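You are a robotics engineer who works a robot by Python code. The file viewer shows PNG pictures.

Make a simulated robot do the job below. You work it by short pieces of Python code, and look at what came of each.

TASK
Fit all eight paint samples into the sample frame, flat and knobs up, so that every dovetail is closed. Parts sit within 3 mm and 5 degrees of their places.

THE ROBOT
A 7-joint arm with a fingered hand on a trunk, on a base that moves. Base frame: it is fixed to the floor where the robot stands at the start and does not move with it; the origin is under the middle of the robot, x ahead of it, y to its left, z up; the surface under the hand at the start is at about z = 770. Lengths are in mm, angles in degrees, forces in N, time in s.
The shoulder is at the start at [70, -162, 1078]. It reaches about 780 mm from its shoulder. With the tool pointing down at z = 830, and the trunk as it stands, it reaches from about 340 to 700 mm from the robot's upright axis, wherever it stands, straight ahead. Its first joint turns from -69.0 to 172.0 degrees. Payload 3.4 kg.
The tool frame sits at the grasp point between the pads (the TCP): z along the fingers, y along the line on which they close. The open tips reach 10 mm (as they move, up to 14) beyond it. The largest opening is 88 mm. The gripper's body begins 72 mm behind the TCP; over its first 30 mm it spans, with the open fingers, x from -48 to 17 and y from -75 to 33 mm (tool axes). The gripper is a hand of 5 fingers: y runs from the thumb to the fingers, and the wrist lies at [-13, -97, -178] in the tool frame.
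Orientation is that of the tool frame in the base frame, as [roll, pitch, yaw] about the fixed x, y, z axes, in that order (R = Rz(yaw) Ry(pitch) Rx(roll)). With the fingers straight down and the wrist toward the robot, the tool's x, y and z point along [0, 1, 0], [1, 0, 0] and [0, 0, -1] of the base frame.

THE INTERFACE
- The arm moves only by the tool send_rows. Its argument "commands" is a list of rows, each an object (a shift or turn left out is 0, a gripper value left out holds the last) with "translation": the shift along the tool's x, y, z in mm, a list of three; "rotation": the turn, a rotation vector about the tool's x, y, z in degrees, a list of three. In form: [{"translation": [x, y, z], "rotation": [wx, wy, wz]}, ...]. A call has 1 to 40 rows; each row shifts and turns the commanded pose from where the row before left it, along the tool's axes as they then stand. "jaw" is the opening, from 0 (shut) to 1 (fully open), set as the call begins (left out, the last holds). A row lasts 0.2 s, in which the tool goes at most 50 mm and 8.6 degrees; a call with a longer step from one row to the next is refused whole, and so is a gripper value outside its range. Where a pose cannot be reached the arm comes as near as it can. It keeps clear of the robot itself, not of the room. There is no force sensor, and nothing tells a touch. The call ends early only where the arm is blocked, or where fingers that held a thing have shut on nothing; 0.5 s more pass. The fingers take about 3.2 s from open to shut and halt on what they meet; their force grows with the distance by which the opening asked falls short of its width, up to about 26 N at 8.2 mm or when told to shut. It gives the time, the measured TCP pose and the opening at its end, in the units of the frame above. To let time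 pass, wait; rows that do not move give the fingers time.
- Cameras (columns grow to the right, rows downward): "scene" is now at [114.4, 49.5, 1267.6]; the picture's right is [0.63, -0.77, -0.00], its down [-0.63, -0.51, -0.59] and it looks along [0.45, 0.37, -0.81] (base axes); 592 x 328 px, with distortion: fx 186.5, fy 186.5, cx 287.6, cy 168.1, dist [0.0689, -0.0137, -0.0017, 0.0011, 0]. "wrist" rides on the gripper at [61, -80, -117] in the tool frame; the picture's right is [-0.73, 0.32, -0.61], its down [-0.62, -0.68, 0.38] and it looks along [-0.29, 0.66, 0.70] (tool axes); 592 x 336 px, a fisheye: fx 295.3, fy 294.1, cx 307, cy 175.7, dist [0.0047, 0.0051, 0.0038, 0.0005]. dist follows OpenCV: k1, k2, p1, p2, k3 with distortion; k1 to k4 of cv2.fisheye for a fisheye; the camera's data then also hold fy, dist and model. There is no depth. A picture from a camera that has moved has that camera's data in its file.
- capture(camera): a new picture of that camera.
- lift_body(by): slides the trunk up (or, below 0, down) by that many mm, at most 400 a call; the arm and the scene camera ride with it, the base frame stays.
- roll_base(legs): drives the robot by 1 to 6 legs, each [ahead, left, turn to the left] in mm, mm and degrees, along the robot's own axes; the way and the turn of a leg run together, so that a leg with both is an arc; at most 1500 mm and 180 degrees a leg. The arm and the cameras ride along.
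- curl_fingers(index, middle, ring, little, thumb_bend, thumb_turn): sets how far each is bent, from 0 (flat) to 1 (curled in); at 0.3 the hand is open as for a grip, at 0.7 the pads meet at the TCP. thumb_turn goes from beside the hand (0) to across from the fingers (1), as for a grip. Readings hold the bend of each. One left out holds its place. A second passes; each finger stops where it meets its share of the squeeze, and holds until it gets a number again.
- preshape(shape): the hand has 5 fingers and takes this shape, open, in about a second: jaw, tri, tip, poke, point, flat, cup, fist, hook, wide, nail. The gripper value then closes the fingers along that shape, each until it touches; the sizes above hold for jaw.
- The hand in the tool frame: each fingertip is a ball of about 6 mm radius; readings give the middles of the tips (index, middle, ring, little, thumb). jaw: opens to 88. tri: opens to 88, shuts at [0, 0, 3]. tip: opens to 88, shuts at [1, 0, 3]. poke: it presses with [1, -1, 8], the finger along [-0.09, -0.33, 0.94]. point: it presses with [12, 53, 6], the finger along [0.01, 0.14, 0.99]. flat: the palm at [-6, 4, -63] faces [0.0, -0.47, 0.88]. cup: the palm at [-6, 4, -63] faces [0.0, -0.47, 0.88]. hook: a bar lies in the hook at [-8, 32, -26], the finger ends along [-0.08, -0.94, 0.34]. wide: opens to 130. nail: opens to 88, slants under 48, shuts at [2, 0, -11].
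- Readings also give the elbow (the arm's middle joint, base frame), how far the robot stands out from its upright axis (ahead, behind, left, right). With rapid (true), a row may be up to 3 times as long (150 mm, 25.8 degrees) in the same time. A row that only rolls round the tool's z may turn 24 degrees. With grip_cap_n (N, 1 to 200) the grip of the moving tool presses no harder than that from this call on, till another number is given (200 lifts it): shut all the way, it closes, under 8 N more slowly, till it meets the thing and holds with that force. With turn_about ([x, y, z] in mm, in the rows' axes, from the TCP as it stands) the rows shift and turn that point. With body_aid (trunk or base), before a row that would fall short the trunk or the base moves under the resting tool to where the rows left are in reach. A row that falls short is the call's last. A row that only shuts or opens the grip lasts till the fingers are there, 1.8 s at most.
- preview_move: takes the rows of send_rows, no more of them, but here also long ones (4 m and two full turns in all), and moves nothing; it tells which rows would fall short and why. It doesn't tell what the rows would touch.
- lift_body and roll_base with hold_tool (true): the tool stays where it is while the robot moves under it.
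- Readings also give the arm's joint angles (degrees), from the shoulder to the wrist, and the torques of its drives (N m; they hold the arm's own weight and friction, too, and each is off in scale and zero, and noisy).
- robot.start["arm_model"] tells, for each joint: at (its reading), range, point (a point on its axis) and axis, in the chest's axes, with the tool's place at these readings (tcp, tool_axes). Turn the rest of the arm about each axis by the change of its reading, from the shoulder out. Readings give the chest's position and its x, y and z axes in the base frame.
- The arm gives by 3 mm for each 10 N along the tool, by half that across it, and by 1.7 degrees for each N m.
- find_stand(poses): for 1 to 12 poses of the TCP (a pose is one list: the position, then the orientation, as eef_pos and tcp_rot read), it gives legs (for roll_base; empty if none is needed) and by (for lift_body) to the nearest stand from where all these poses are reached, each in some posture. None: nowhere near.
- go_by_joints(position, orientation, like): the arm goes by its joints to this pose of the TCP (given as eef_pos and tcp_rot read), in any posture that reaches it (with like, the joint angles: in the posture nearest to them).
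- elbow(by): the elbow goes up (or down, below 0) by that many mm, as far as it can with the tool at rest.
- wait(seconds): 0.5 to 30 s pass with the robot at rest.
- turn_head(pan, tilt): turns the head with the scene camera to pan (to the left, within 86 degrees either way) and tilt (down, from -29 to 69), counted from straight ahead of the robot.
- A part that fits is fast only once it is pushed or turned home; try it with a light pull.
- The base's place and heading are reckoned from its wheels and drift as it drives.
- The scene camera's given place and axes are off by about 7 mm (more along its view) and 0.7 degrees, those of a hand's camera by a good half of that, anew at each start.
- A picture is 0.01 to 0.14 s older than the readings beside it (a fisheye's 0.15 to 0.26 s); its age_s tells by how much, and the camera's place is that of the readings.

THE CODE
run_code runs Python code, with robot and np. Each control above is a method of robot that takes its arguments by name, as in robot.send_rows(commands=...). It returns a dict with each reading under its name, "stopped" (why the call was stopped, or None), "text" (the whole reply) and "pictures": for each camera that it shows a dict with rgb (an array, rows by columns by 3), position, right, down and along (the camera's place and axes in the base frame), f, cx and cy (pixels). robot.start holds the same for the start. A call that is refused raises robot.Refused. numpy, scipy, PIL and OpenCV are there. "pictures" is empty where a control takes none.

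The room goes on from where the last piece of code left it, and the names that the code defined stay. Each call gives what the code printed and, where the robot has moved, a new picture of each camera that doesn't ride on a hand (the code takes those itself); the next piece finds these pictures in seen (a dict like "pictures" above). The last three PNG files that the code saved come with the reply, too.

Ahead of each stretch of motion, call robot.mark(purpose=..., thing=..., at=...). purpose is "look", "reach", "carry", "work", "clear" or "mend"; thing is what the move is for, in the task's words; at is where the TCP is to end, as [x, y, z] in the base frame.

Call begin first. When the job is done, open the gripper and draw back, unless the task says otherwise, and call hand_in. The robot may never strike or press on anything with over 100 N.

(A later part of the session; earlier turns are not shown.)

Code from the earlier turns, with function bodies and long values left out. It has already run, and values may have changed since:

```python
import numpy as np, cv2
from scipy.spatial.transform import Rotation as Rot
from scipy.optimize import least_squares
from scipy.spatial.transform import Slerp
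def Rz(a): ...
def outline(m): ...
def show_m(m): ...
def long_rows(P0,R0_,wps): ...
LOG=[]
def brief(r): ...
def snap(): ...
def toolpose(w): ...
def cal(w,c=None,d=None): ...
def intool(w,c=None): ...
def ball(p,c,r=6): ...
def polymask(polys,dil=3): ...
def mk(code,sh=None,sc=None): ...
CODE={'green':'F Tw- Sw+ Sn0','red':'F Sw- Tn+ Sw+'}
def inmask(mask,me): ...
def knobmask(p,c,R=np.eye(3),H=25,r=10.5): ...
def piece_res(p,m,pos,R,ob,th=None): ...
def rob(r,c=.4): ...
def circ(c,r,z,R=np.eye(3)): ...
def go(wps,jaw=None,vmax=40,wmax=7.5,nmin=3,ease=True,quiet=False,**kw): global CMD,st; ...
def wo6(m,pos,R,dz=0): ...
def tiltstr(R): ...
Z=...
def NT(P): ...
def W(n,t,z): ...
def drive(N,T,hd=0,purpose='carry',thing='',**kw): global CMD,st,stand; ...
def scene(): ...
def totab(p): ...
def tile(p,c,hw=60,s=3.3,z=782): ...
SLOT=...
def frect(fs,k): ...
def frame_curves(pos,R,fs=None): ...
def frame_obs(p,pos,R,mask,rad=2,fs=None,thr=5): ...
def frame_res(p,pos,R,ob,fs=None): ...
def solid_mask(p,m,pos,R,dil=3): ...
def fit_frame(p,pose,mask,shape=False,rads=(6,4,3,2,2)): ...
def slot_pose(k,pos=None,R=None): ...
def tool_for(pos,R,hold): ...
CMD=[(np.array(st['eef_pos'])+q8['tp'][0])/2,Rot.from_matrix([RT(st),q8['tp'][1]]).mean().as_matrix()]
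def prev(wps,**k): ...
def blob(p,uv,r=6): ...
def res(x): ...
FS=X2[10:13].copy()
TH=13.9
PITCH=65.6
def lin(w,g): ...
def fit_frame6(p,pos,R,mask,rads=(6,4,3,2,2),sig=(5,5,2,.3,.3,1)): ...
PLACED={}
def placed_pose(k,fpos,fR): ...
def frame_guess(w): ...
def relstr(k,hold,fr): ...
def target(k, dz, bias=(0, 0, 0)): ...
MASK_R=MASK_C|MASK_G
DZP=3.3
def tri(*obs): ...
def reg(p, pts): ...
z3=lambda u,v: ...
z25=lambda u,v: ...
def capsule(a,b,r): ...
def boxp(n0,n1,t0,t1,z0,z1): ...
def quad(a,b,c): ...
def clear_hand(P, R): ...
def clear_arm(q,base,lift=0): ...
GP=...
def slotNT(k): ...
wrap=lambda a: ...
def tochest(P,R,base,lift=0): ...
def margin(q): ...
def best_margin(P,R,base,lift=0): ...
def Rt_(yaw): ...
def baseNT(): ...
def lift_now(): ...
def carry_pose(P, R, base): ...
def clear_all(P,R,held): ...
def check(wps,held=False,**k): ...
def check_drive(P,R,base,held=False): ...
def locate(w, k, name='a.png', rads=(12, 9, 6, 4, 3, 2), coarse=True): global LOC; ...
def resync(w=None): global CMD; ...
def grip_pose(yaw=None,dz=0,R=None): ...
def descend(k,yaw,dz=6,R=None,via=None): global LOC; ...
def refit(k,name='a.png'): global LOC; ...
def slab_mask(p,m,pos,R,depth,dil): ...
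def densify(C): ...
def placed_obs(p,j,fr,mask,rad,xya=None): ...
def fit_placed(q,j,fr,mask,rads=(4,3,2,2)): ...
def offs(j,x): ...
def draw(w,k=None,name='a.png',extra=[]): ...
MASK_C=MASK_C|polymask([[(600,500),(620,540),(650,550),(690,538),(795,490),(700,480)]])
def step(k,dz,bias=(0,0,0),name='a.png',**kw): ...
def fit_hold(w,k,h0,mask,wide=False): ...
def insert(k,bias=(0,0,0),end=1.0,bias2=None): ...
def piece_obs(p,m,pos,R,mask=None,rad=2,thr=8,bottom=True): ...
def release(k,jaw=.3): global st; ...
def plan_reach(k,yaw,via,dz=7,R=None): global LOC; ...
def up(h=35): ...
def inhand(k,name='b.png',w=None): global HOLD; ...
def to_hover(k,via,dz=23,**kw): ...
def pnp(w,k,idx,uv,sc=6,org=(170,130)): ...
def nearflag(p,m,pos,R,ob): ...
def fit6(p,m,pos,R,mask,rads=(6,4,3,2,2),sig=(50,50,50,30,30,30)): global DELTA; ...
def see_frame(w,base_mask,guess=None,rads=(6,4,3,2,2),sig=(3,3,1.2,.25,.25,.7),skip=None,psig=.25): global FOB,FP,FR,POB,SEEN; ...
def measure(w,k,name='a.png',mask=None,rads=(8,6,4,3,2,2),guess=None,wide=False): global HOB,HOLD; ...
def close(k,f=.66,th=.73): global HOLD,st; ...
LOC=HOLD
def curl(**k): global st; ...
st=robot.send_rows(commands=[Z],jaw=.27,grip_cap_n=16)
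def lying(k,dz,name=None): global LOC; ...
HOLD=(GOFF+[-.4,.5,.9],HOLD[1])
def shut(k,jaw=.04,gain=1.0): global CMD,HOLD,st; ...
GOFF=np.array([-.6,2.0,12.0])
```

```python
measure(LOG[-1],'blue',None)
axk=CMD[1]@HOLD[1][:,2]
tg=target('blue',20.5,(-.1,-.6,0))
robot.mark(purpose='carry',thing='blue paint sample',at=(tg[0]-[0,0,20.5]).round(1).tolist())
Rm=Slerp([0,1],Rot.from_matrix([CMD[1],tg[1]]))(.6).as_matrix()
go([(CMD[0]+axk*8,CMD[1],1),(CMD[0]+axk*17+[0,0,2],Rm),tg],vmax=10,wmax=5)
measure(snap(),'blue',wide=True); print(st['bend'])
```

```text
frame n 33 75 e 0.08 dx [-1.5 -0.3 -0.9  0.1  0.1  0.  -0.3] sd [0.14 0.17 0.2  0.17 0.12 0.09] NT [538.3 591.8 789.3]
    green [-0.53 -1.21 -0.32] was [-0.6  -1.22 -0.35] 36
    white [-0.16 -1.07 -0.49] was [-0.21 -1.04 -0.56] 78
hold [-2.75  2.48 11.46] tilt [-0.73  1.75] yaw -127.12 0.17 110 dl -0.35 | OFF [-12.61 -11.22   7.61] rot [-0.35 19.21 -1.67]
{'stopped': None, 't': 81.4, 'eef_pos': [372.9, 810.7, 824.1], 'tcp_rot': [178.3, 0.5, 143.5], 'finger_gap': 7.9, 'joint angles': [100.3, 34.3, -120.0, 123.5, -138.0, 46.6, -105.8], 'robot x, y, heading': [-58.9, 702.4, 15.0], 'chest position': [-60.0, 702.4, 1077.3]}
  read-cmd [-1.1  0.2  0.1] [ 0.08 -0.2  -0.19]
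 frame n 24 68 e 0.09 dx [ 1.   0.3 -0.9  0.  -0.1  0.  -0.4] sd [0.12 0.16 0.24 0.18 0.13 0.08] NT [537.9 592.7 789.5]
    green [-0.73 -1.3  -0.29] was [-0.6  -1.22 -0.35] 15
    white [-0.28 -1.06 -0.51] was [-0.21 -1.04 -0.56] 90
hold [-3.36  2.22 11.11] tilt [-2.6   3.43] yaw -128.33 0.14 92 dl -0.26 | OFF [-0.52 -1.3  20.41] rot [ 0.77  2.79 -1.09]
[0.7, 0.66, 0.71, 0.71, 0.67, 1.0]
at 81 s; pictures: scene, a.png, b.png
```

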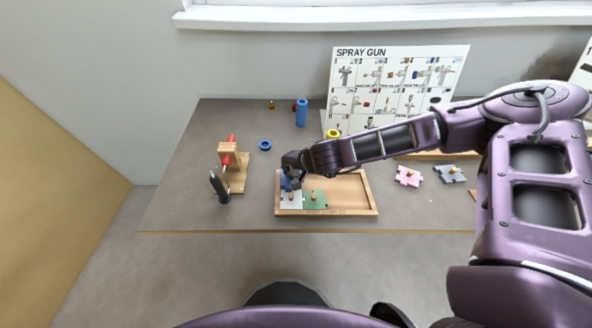

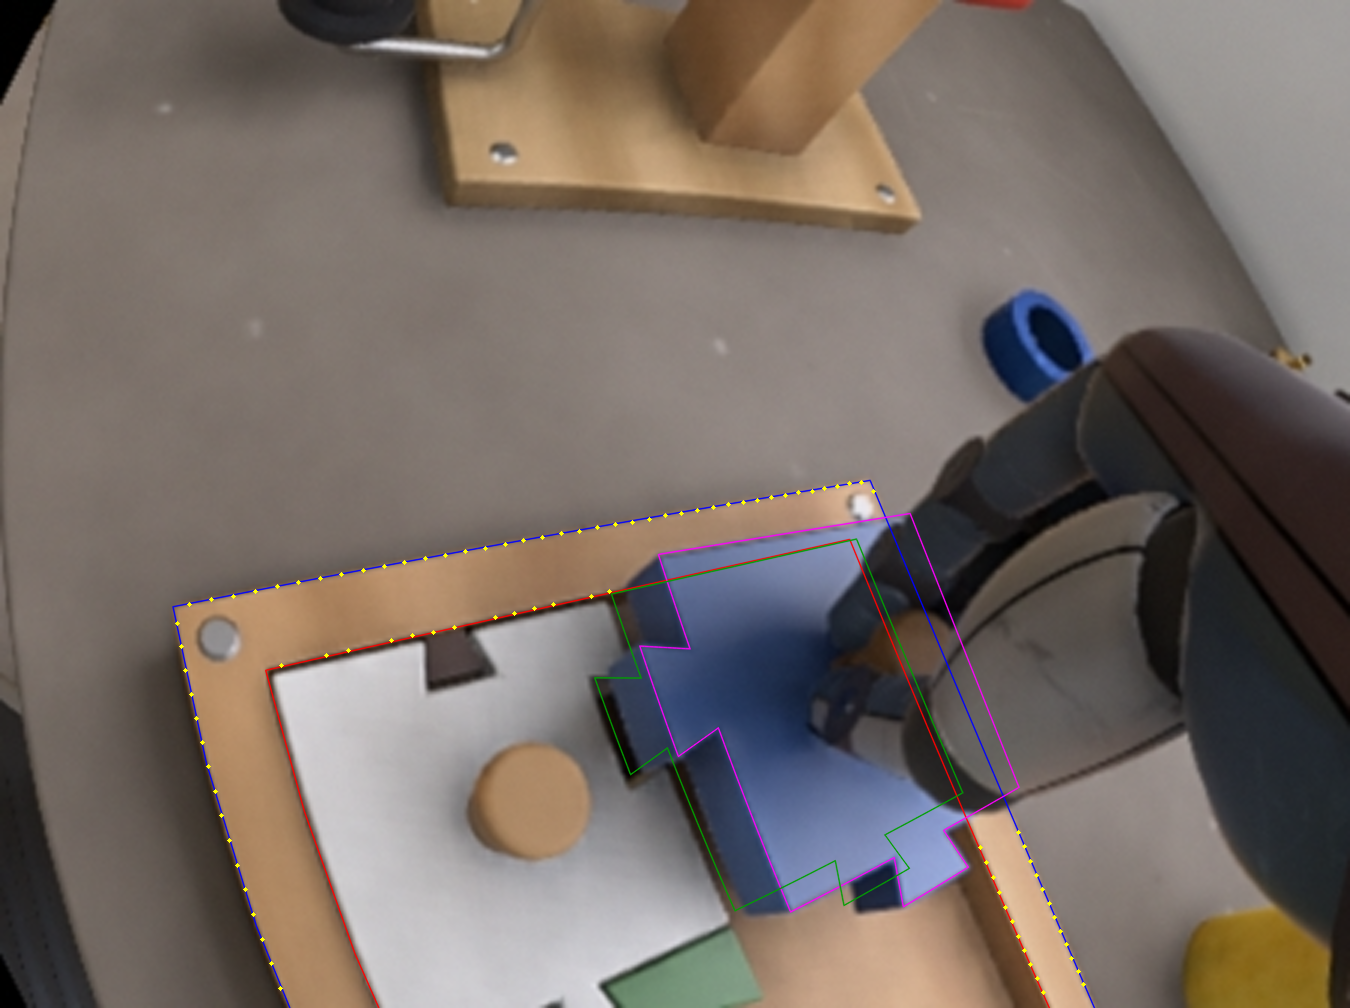

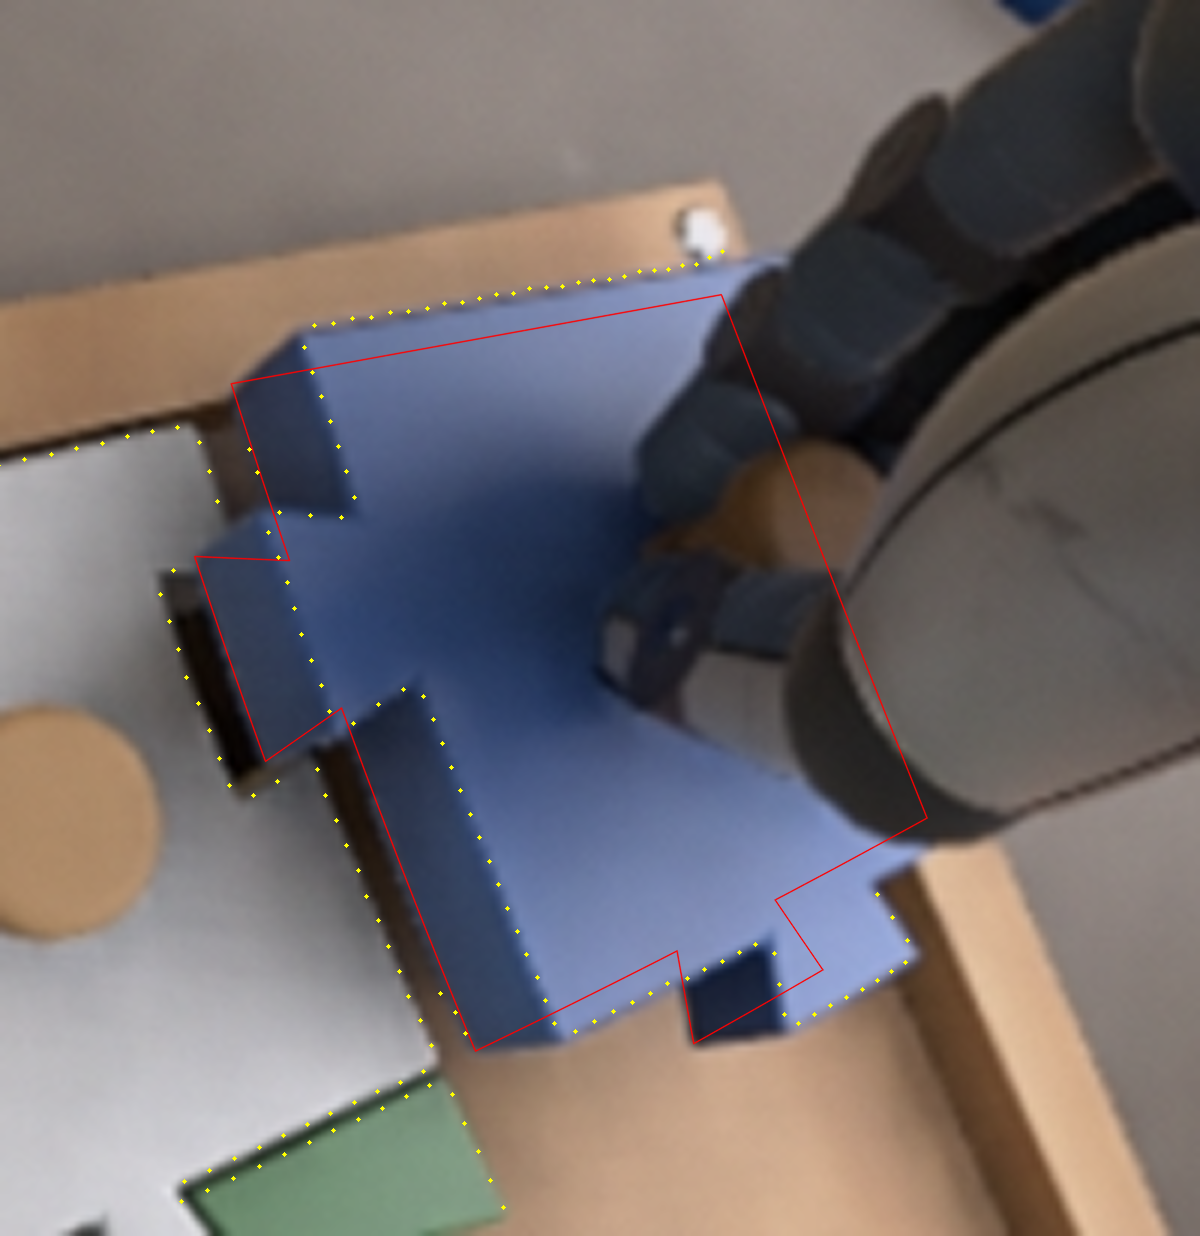

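```python
def gaps(k,pts):
    g={'wall':min((FS[0]-np.abs(pts[:,0])).min(),(FS[1]-np.abs(pts[:,1])).min())}
    for j,(x,y,a) in PLACED.items():
        if j==k or abs(SLOT[j][0]-SLOT[k][0])+abs(SLOT[j][1]-SLOT[k][1])>1.1: continue
        C=(outline(mk(CODE[j]))@Rz(a)[:2,:2].T+[x,y]).astype(np.float32); Pf=pts[:,:2].astype(np.float32)
        g[j]=min([-cv2.pointPolygonTest(C,(float(u),float(v)),True) for u,v in Pf]+[-cv2.pointPolygonTest(Pf,(float(u),float(v)),True) for u,v in C])
    return g
def gaps_now(k):
    pts=(wo6(mk(CODE[k]),*HOLD,-TH)-FR[0])@FR[1]; g=gaps(k,pts); print('  gaps',{a:round(float(b),2) for a,b in g.items()},'bottom z over neighbours %.1f..%.1f'%(pts[:,2].min()-DZP,pts[:,2].max()-DZP)); return min(g.values())
def at_bias(k,b): return outline(mk(CODE[k]))@Rz(SLOT[k][2]+b[2])[:2,:2].T+[SLOT[k][0]*PITCH+b[0],SLOT[k][1]*PITCH+b[1]]
def best_bias(k,wt=.08):
    from scipy.optimize import minimize
    f=lambda b:-min(gaps(k,at_bias(k,b)).values())+wt*(b[0]**2+b[1]**2+.5*b[2]**2)
    b=min((minimize(f,b0,method='Nelder-Mead',options={'initial_simplex':np.r_[[b0],b0+np.eye(3)*.4]}) for b0 in np.array([[0,0,0],[0,-.7,0],[-.3,-.5,-.3]])),key=lambda o:o.fun).x
    print('  bias',b.round(2),{a:round(float(c),2) for a,c in gaps(k,at_bias(k,b)).items()}); return tuple(b)
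BI=best_bias('blue')
step('blue',16,BI); gaps_now('blue');
```

```text
bias [-0.2  -1.23  0.  ] {'wall': 1.1, 'white': 1.1}
{'stopped': None, 't': 82.2, 'eef_pos': [373.0, 810.1, 820.0], 'tcp_rot': [176.8, 2.7, 144.3], 'finger_gap': 7.5, 'joint angles': [98.7, 34.3, -119.8, 124.5, -142.9, 48.5, -104.9], 'robot x, y, heading': [-59.0, 702.4, 15.0], 'chest position': [-60.0, 702.4, 1077.3]}
  read-cmd [-0.8 -0.4  0.6] [-0.04  0.02 -0.45]
 frame n 22 68 e 0.09 dx [-0.3 -0.2  1.3 -0.  -0.3 -0.2 -0.4] sd [0.12 0.16 0.24 0.17 0.13 0.08] NT [538.3 592.3 788.2]
    green [-0.8  -1.27 -0.26] was [-0.6  -1.22 -0.35] 14
    white [-0.38 -1.06 -0.55] was [-0.21 -1.04 -0.56] 89
hold [-3.29  2.08 10.86] tilt [-1.81  2.49] yaw -128.36 0.13 92 dl -0.29 | OFF [-0.01 -1.02 18.06] rot [ 0.11 -0.97 -0.21]
  gaps {'wall': 0.56, 'white': 0.63} bottom z over neighbours 3.5..4.8
at 82 s; pictures: scene, a.png, b.png
```

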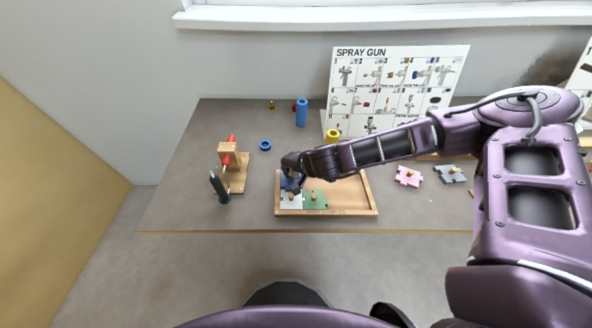

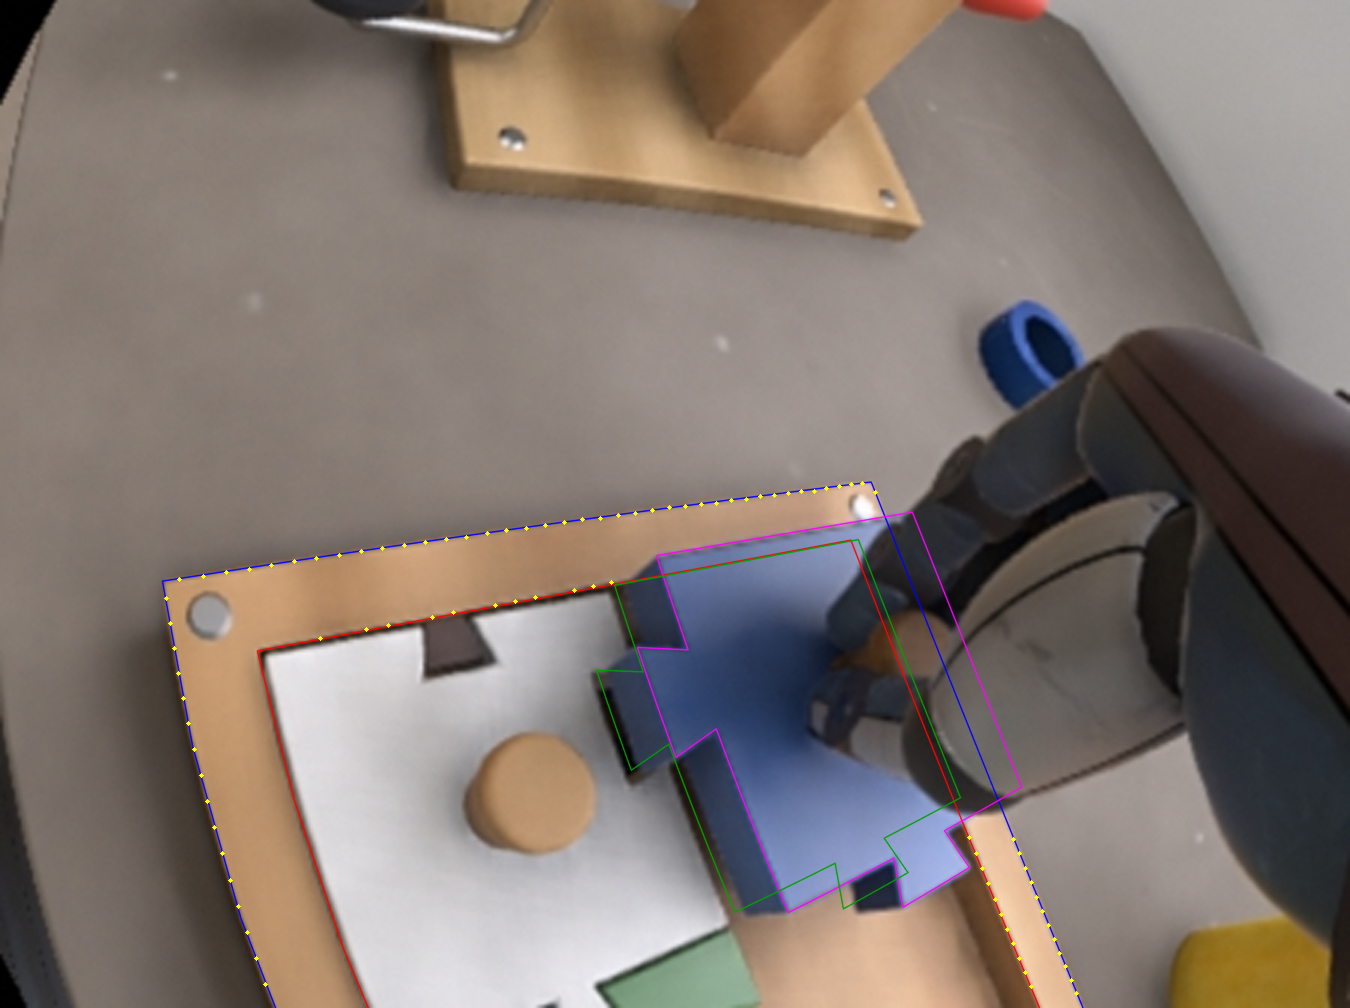

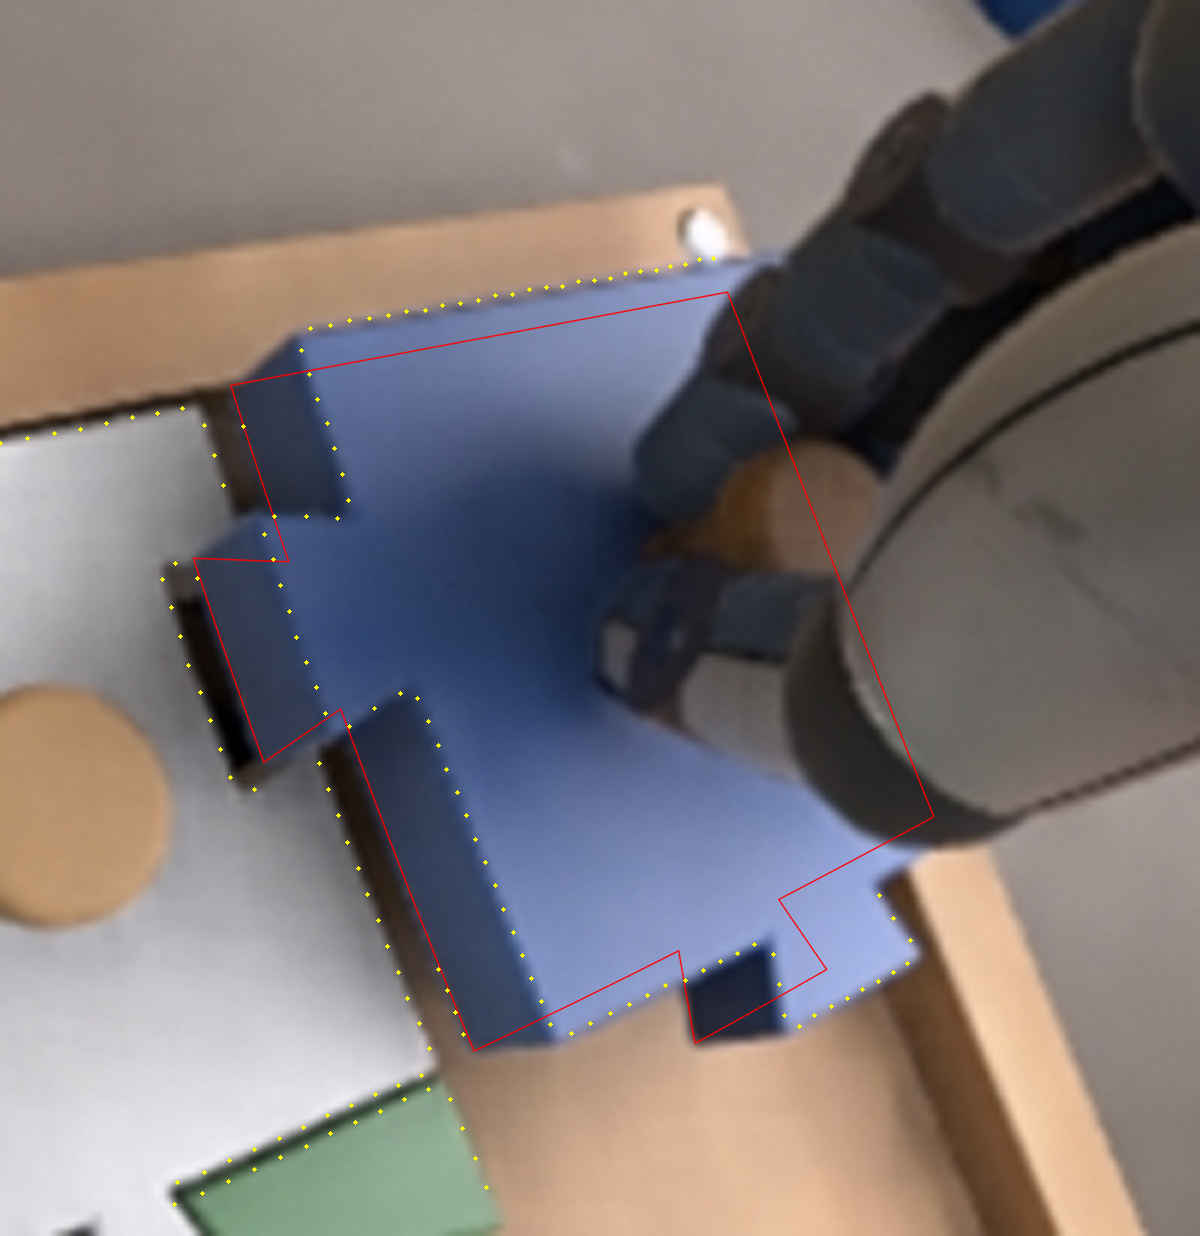

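```python
BI=(-.25,-1.05,0)
d,a=step('blue',11.8,BI); g=gaps_now('blue')
if g>0.1 and np.abs(a[:2]).max()<1.6 and d[2]<13:
    BOTTOM=False
    d,a=step('blue',1.0,(-.2,-.6,0)); gaps_now('blue')
```

```text
{'stopped': None, 't': 83.1, 'eef_pos': [372.1, 809.2, 813.2], 'tcp_rot': [177.1, 2.2, 144.9], 'finger_gap': 6.5, 'joint angles': [97.9, 34.4, -120.2, 123.9, -143.2, 47.5, -105.4], 'robot x, y, heading': [-59.0, 702.4, 15.0], 'chest position': [-60.0, 702.5, 1077.3]}
  read-cmd [-1.6 -1.2  0. ] [ 0.39 -0.3  -0.06]
 frame n 30 68 e 0.08 dx [ 0.1  0.2 -1.3  0.1  0.2  0.3 -0.5] sd [0.12 0.16 0.24 0.18 0.12 0.09] NT [538.5 591.5 788.3]
    green [-0.72 -1.23 -0.29] was [-0.6  -1.22 -0.35] 16
    white [-0.15 -1.14 -0.48] was [-0.21 -1.04 -0.56] 65
hold [-4.18  3.04 10.77] tilt [-0.35 -1.45] yaw -128.21 0.24 110 dl 0.54 | OFF [ 0.39 -1.56  9.97] rot [ 1.18 -4.46  0.58]
  gaps {'wall': -0.82, 'white': 0.39} bottom z over neighbours -7.1..-0.7
at 83 s; pictures: scene, a.png, b.png
```

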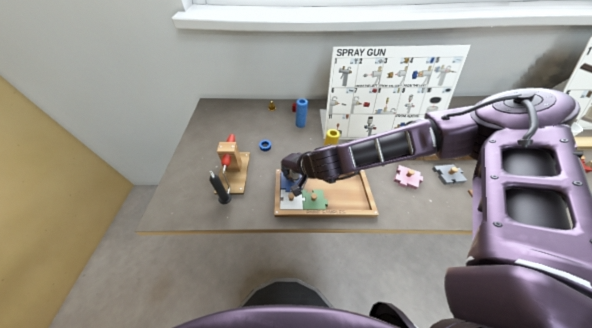

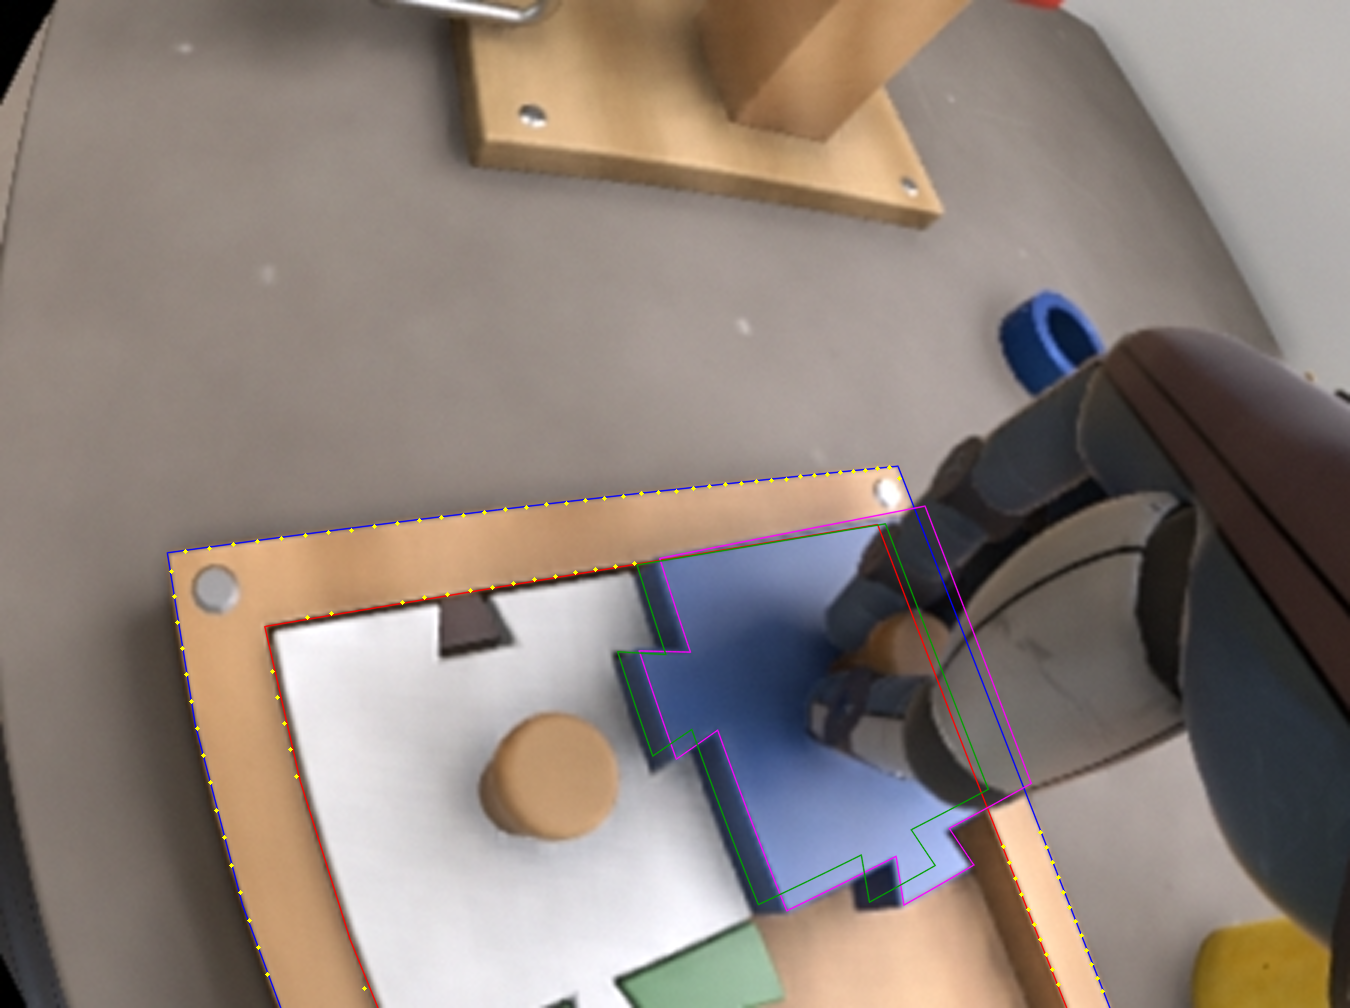

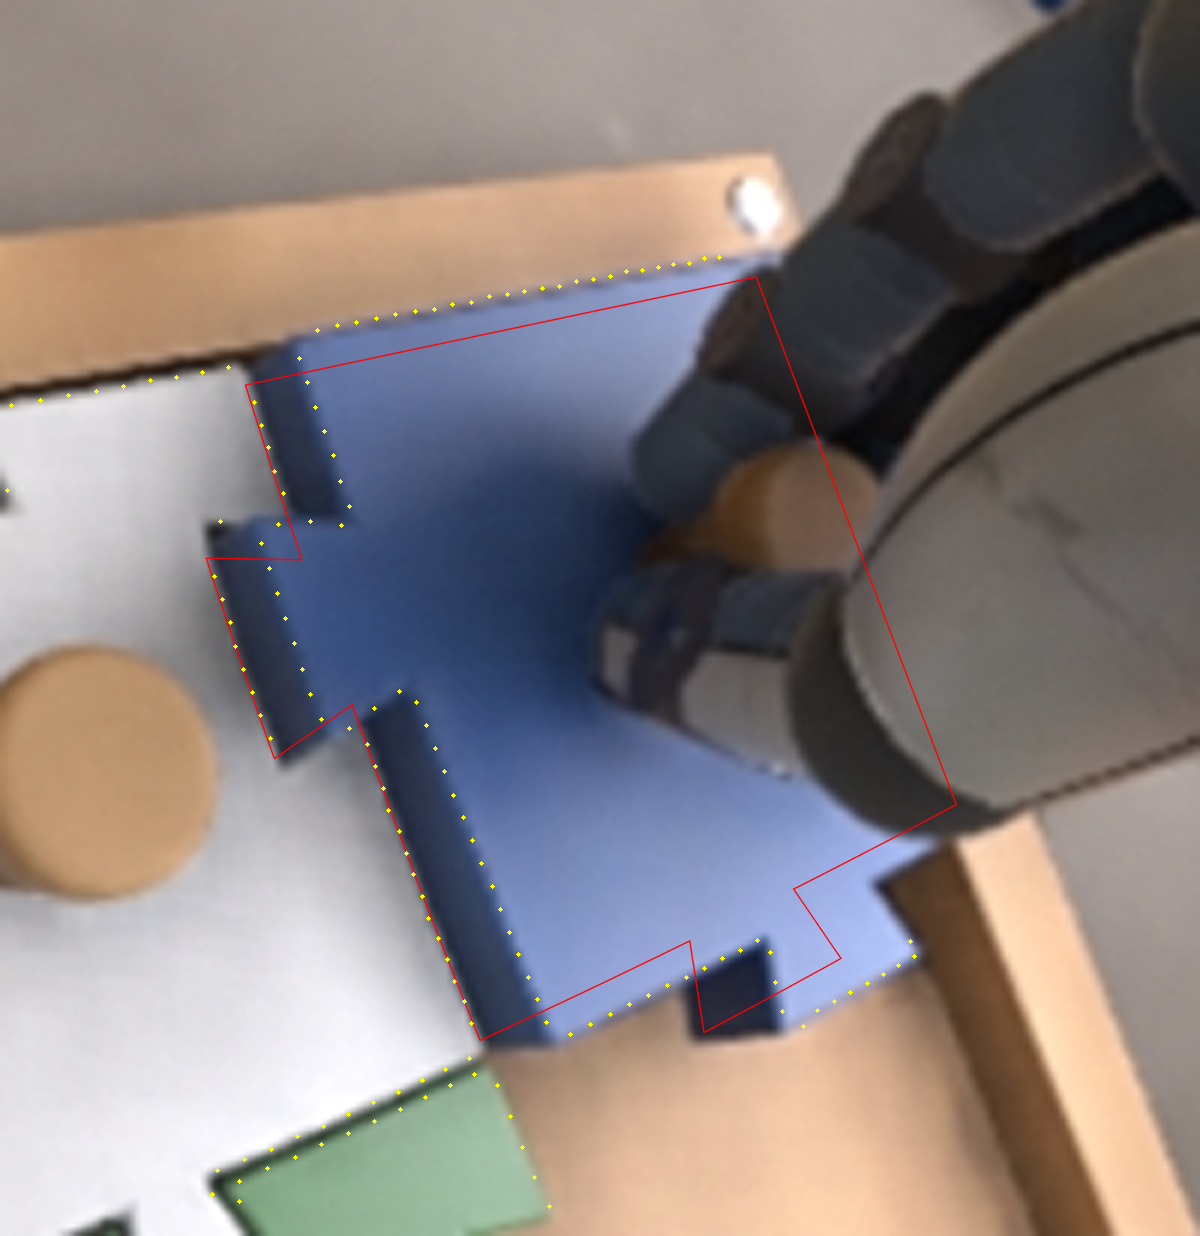

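```python
DPRI=(0,.35)
def fit6(p,m,pos,R,mask,rads=(6,4,3,2,2),sig=(50,50,50,30,30,30)):
    global DELTA
    pos=np.array(pos,float); x=np.zeros(7)
    un=lambda x:(pos+x[:3],Rot.from_rotvec(x[3:6],degrees=True).as_matrix()@R)
    for rad in rads:
        ob=piece_obs(p,m,*un(x),mask,rad,thr=3.5); nf=nearflag(p,m,*un(x),ob)
        o=least_squares(lambda x:np.r_[rob(piece_res(p,m,*un(x),ob)+nf*(x[6]+DPRI[0]),max(.5,rad/4))/.6,x/np.r_[sig,DPRI[1]]],x); x=o.x
    DELTA=x[6]+DPRI[0]
    return *un(x),np.median(np.abs(o.fun[:-7]))*.6,ob
BOTTOM=False; DPRI=(-.29,.1); HOLD=LOG[-2]['HOLD']
d,a=measure(LOG[-1],'blue',guess=FR,rads=(3,2,2)); g=gaps_now('blue')
if g>0.1 and np.abs(a[:2]).max()<2 and d[2]<13:
    d,a=step('blue',1.0,(-.2,-.6,0)); gaps_now('blue')
```

```text
frame n 26 68 e 0.09 dx [ 0.   0.1 -0.   0.1 -0.  -0.  -0.4] sd [0.11 0.16 0.23 0.17 0.12 0.08] NT [538.5 591.6 788.4]
    green [-0.71 -1.27 -0.3 ] was [-0.6  -1.22 -0.35] 16
    white [-0.31 -1.17 -0.55] was [-0.21 -1.04 -0.56] 89
hold [-3.26  2.17 11.13] tilt [-1.5   1.55] yaw -128.02 0.14 86 dl -0.29 | OFF [-0.85 -1.47  9.66] rot [ 0.28 -1.43  0.7 ]
  gaps {'wall': 1.03, 'white': 0.42} bottom z over neighbours -5.3..-3.3
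{'stopped': None, 't': 84.1, 'eef_pos': [374.2, 812.0, 804.8], 'tcp_rot': [178.7, 1.5, 144.2], 'finger_gap': 6.5, 'joint angles': [97.3, 33.3, -120.6, 121.9, -141.3, 46.8, -105.8], 'robot x, y, heading': [-59.0, 702.4, 15.0], 'chest position': [-60.0, 702.5, 1077.3]}
  read-cmd [-0.1  0.4  0.2] [ 0.16 -0.09 -0.12]
 frame n 42 67 e 0.08 dx [ 0.  -0.2 -0.2 -0.1 -0.1 -0.  -0.4] sd [0.11 0.16 0.23 0.2  0.12 0.08] NT [538.3 590.8 788.7]
    green [-0.82 -1.24 -0.24] was [-0.6  -1.22 -0.35] 14
    white [-0.19 -1.18 -0.51] was [-0.21 -1.04 -0.56] 61
hold [-3.84  2.4  11.82] tilt [-0.64  2.08] yaw -127.77 0.1 86 dl -0.29 | OFF [ 0.54 -1.23 -0.27] rot [-1.09  0.16  0.2 ]
  gaps {'wall': 0.28, 'white': 0.68} bottom z over neighbours -14.9..-13.4
at 84 s; pictures: scene, a.png, b.png
```

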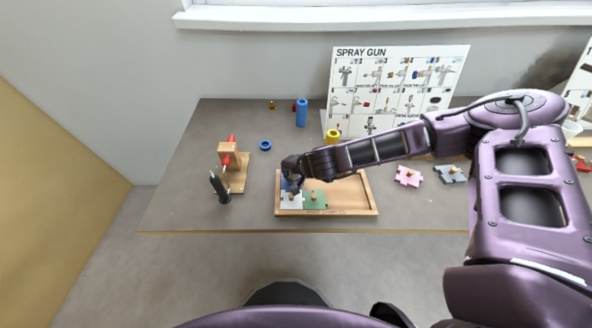

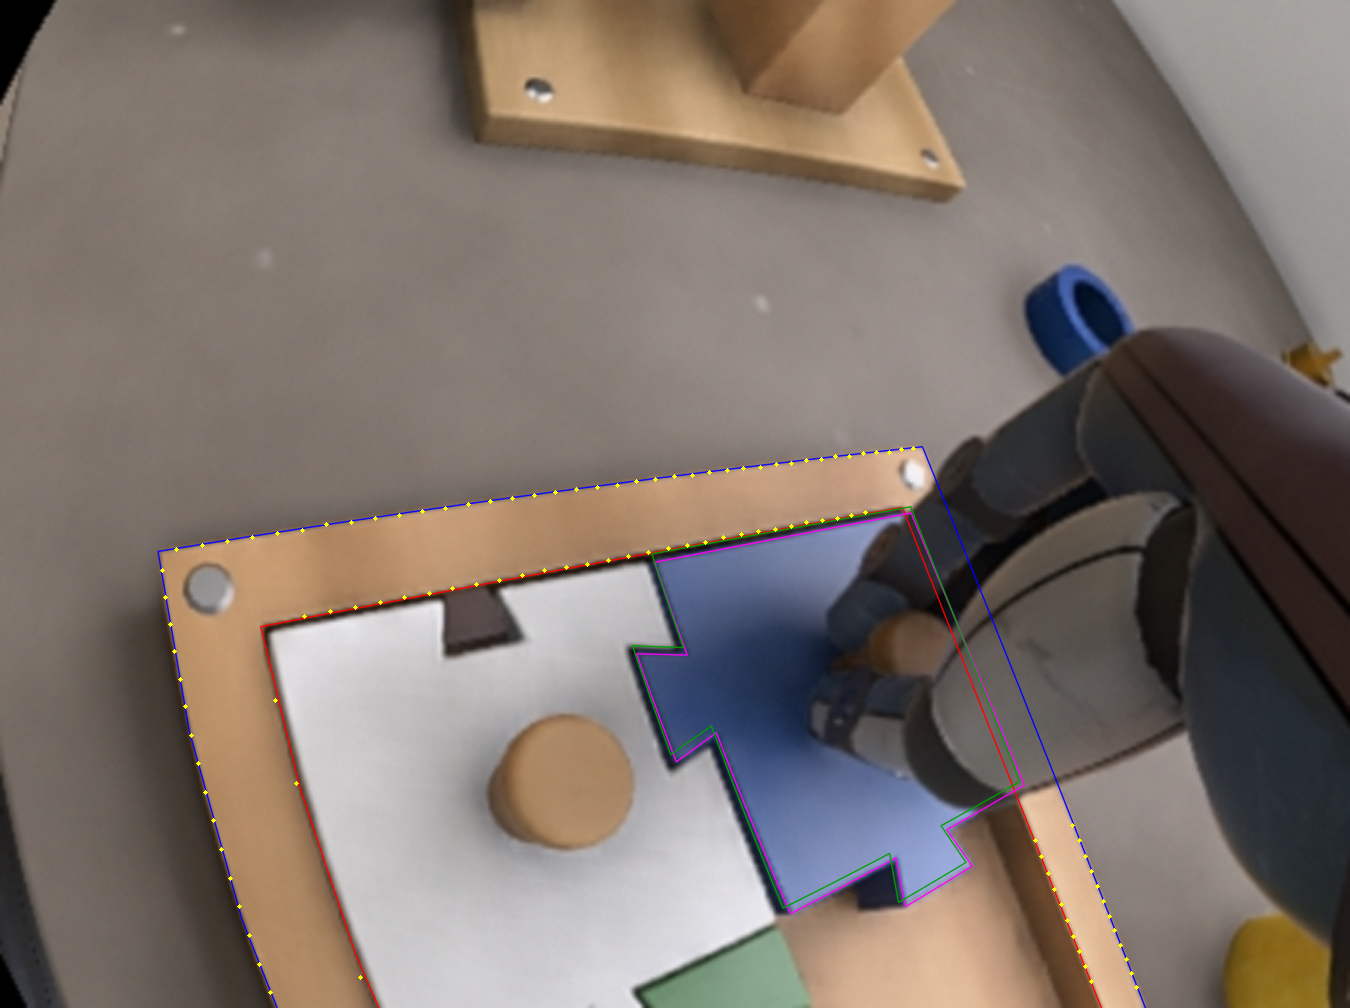

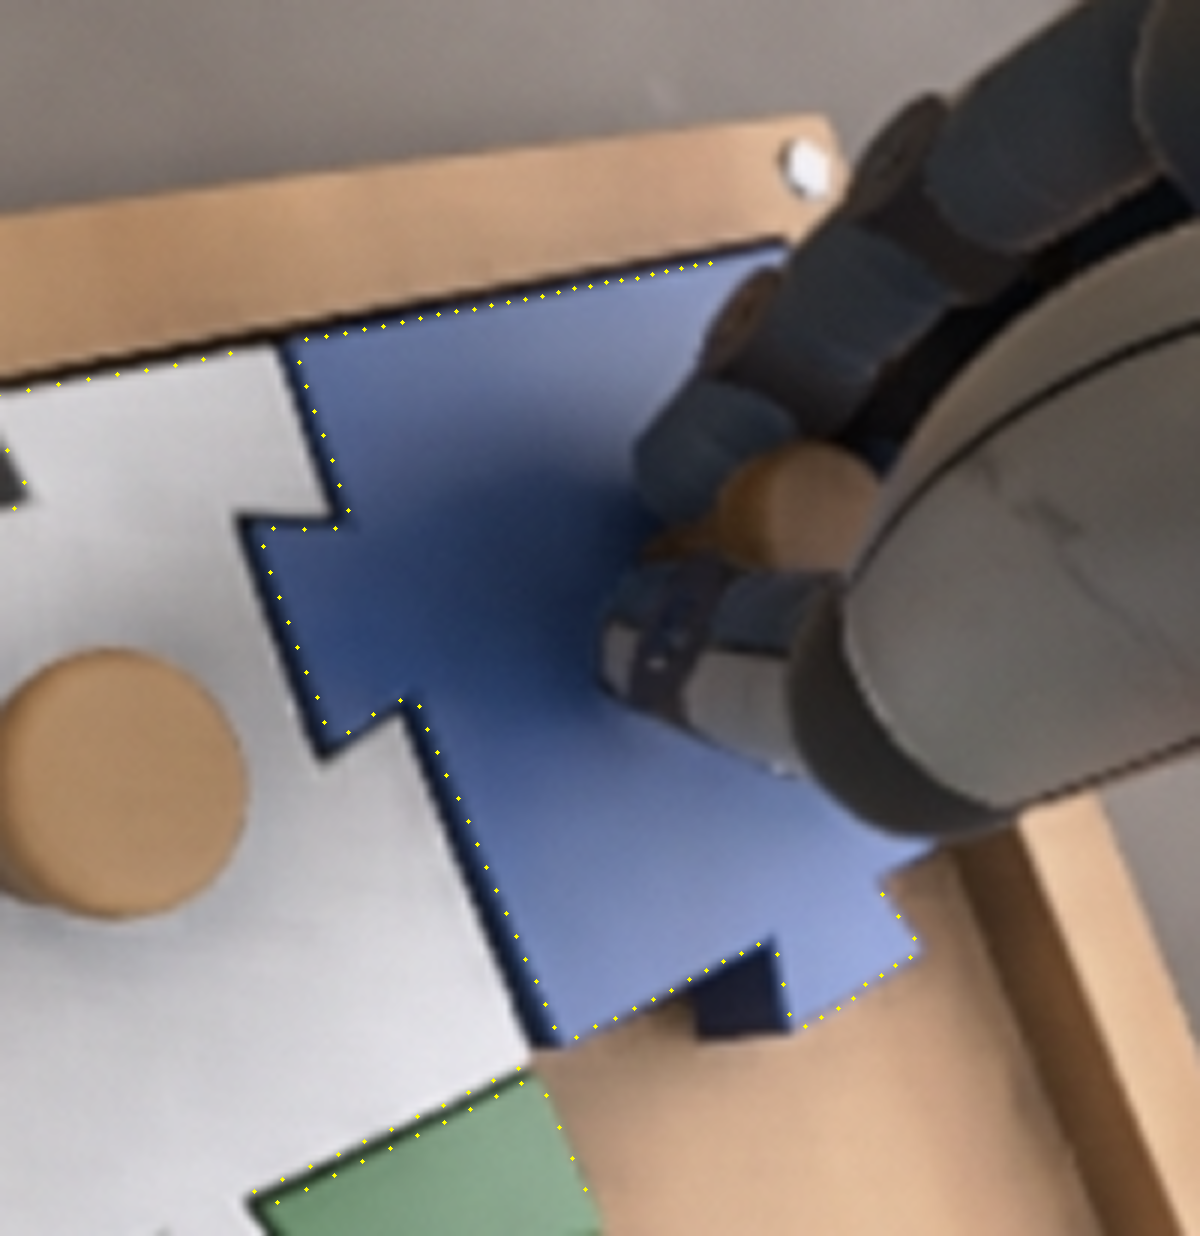

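```python
release('blue')
BOTTOM=True; DPRI=(0,.35); GOFF=np.array([-.8,2.0,12.0])
GP['pink']=(596,314,-27)
wps=plan_reach('pink',90,[up(),(W(572,620,862),Rt_(122)),(W(590,380,866),Rt_(97))],dz=32)
wps=wps[:-2]+[wps[-1]]
ok,c=check(wps)
if ok and c>20:
    robot.mark(purpose='reach',thing='pink paint sample',at=(wps[-1][0]-[0,0,32]).round(1).tolist())
    go(wps,jaw=.34); locate(snap(),'pink','c.png')
```

```text
85.3 25.2 [0.58, 0.58, 0.58, 0.58, 0.58, 1.0]
 frame n 41 66 e 0.08 dx [ 0.3  0.1  0.3 -0.  -0.  -0.  -0.4] sd [0.12 0.16 0.24 0.2  0.12 0.08] NT [538.3 590.9 788.6]
    green [-0.75 -1.27 -0.27] was [-0.6  -1.22 -0.35] 14
    white [-0.19 -1.19 -0.52] was [-0.21 -1.04 -0.56] 63
hold [-3.86  2.12 12.74] tilt [-1.23  1.44] yaw -127.94 0.13 76 dl -0.29 | OFF [ 0.47 -1.68 -0.89] rot [-0.25  0.03  0.02]
clear 108rb 114rb 122rb 94yr 63yr 49yr 54yr 66yr 84yr 106ra 90bi 75bi 63bi 58bi
every row is in reach
{'stopped': None, 't': 89.2, 'eef_pos': [492.4, 452.4, 826.8], 'tcp_rot': [179.8, -0.1, 104.3], 'finger_gap': 28.7, 'joint angles': [108.8, 83.3, -124.9, 106.4, -113.9, 41.1, -144.6], 'robot x, y, heading': [-59.0, 702.4, 15.0], 'chest position': [-60.0, 701.0, 1075.3]}
  read-cmd [-3.9 -1.1 -0.8] [ 0.15 -0.17 -0.2 ]
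in tool [-5.33 11.07 42.12] tilt [0.12 0.23] yaw -117.08 0.08 91 NT [602.6 309.2 784.4] -27.3
at 89 s; pictures: scene, a.png, b.png, c.png
```

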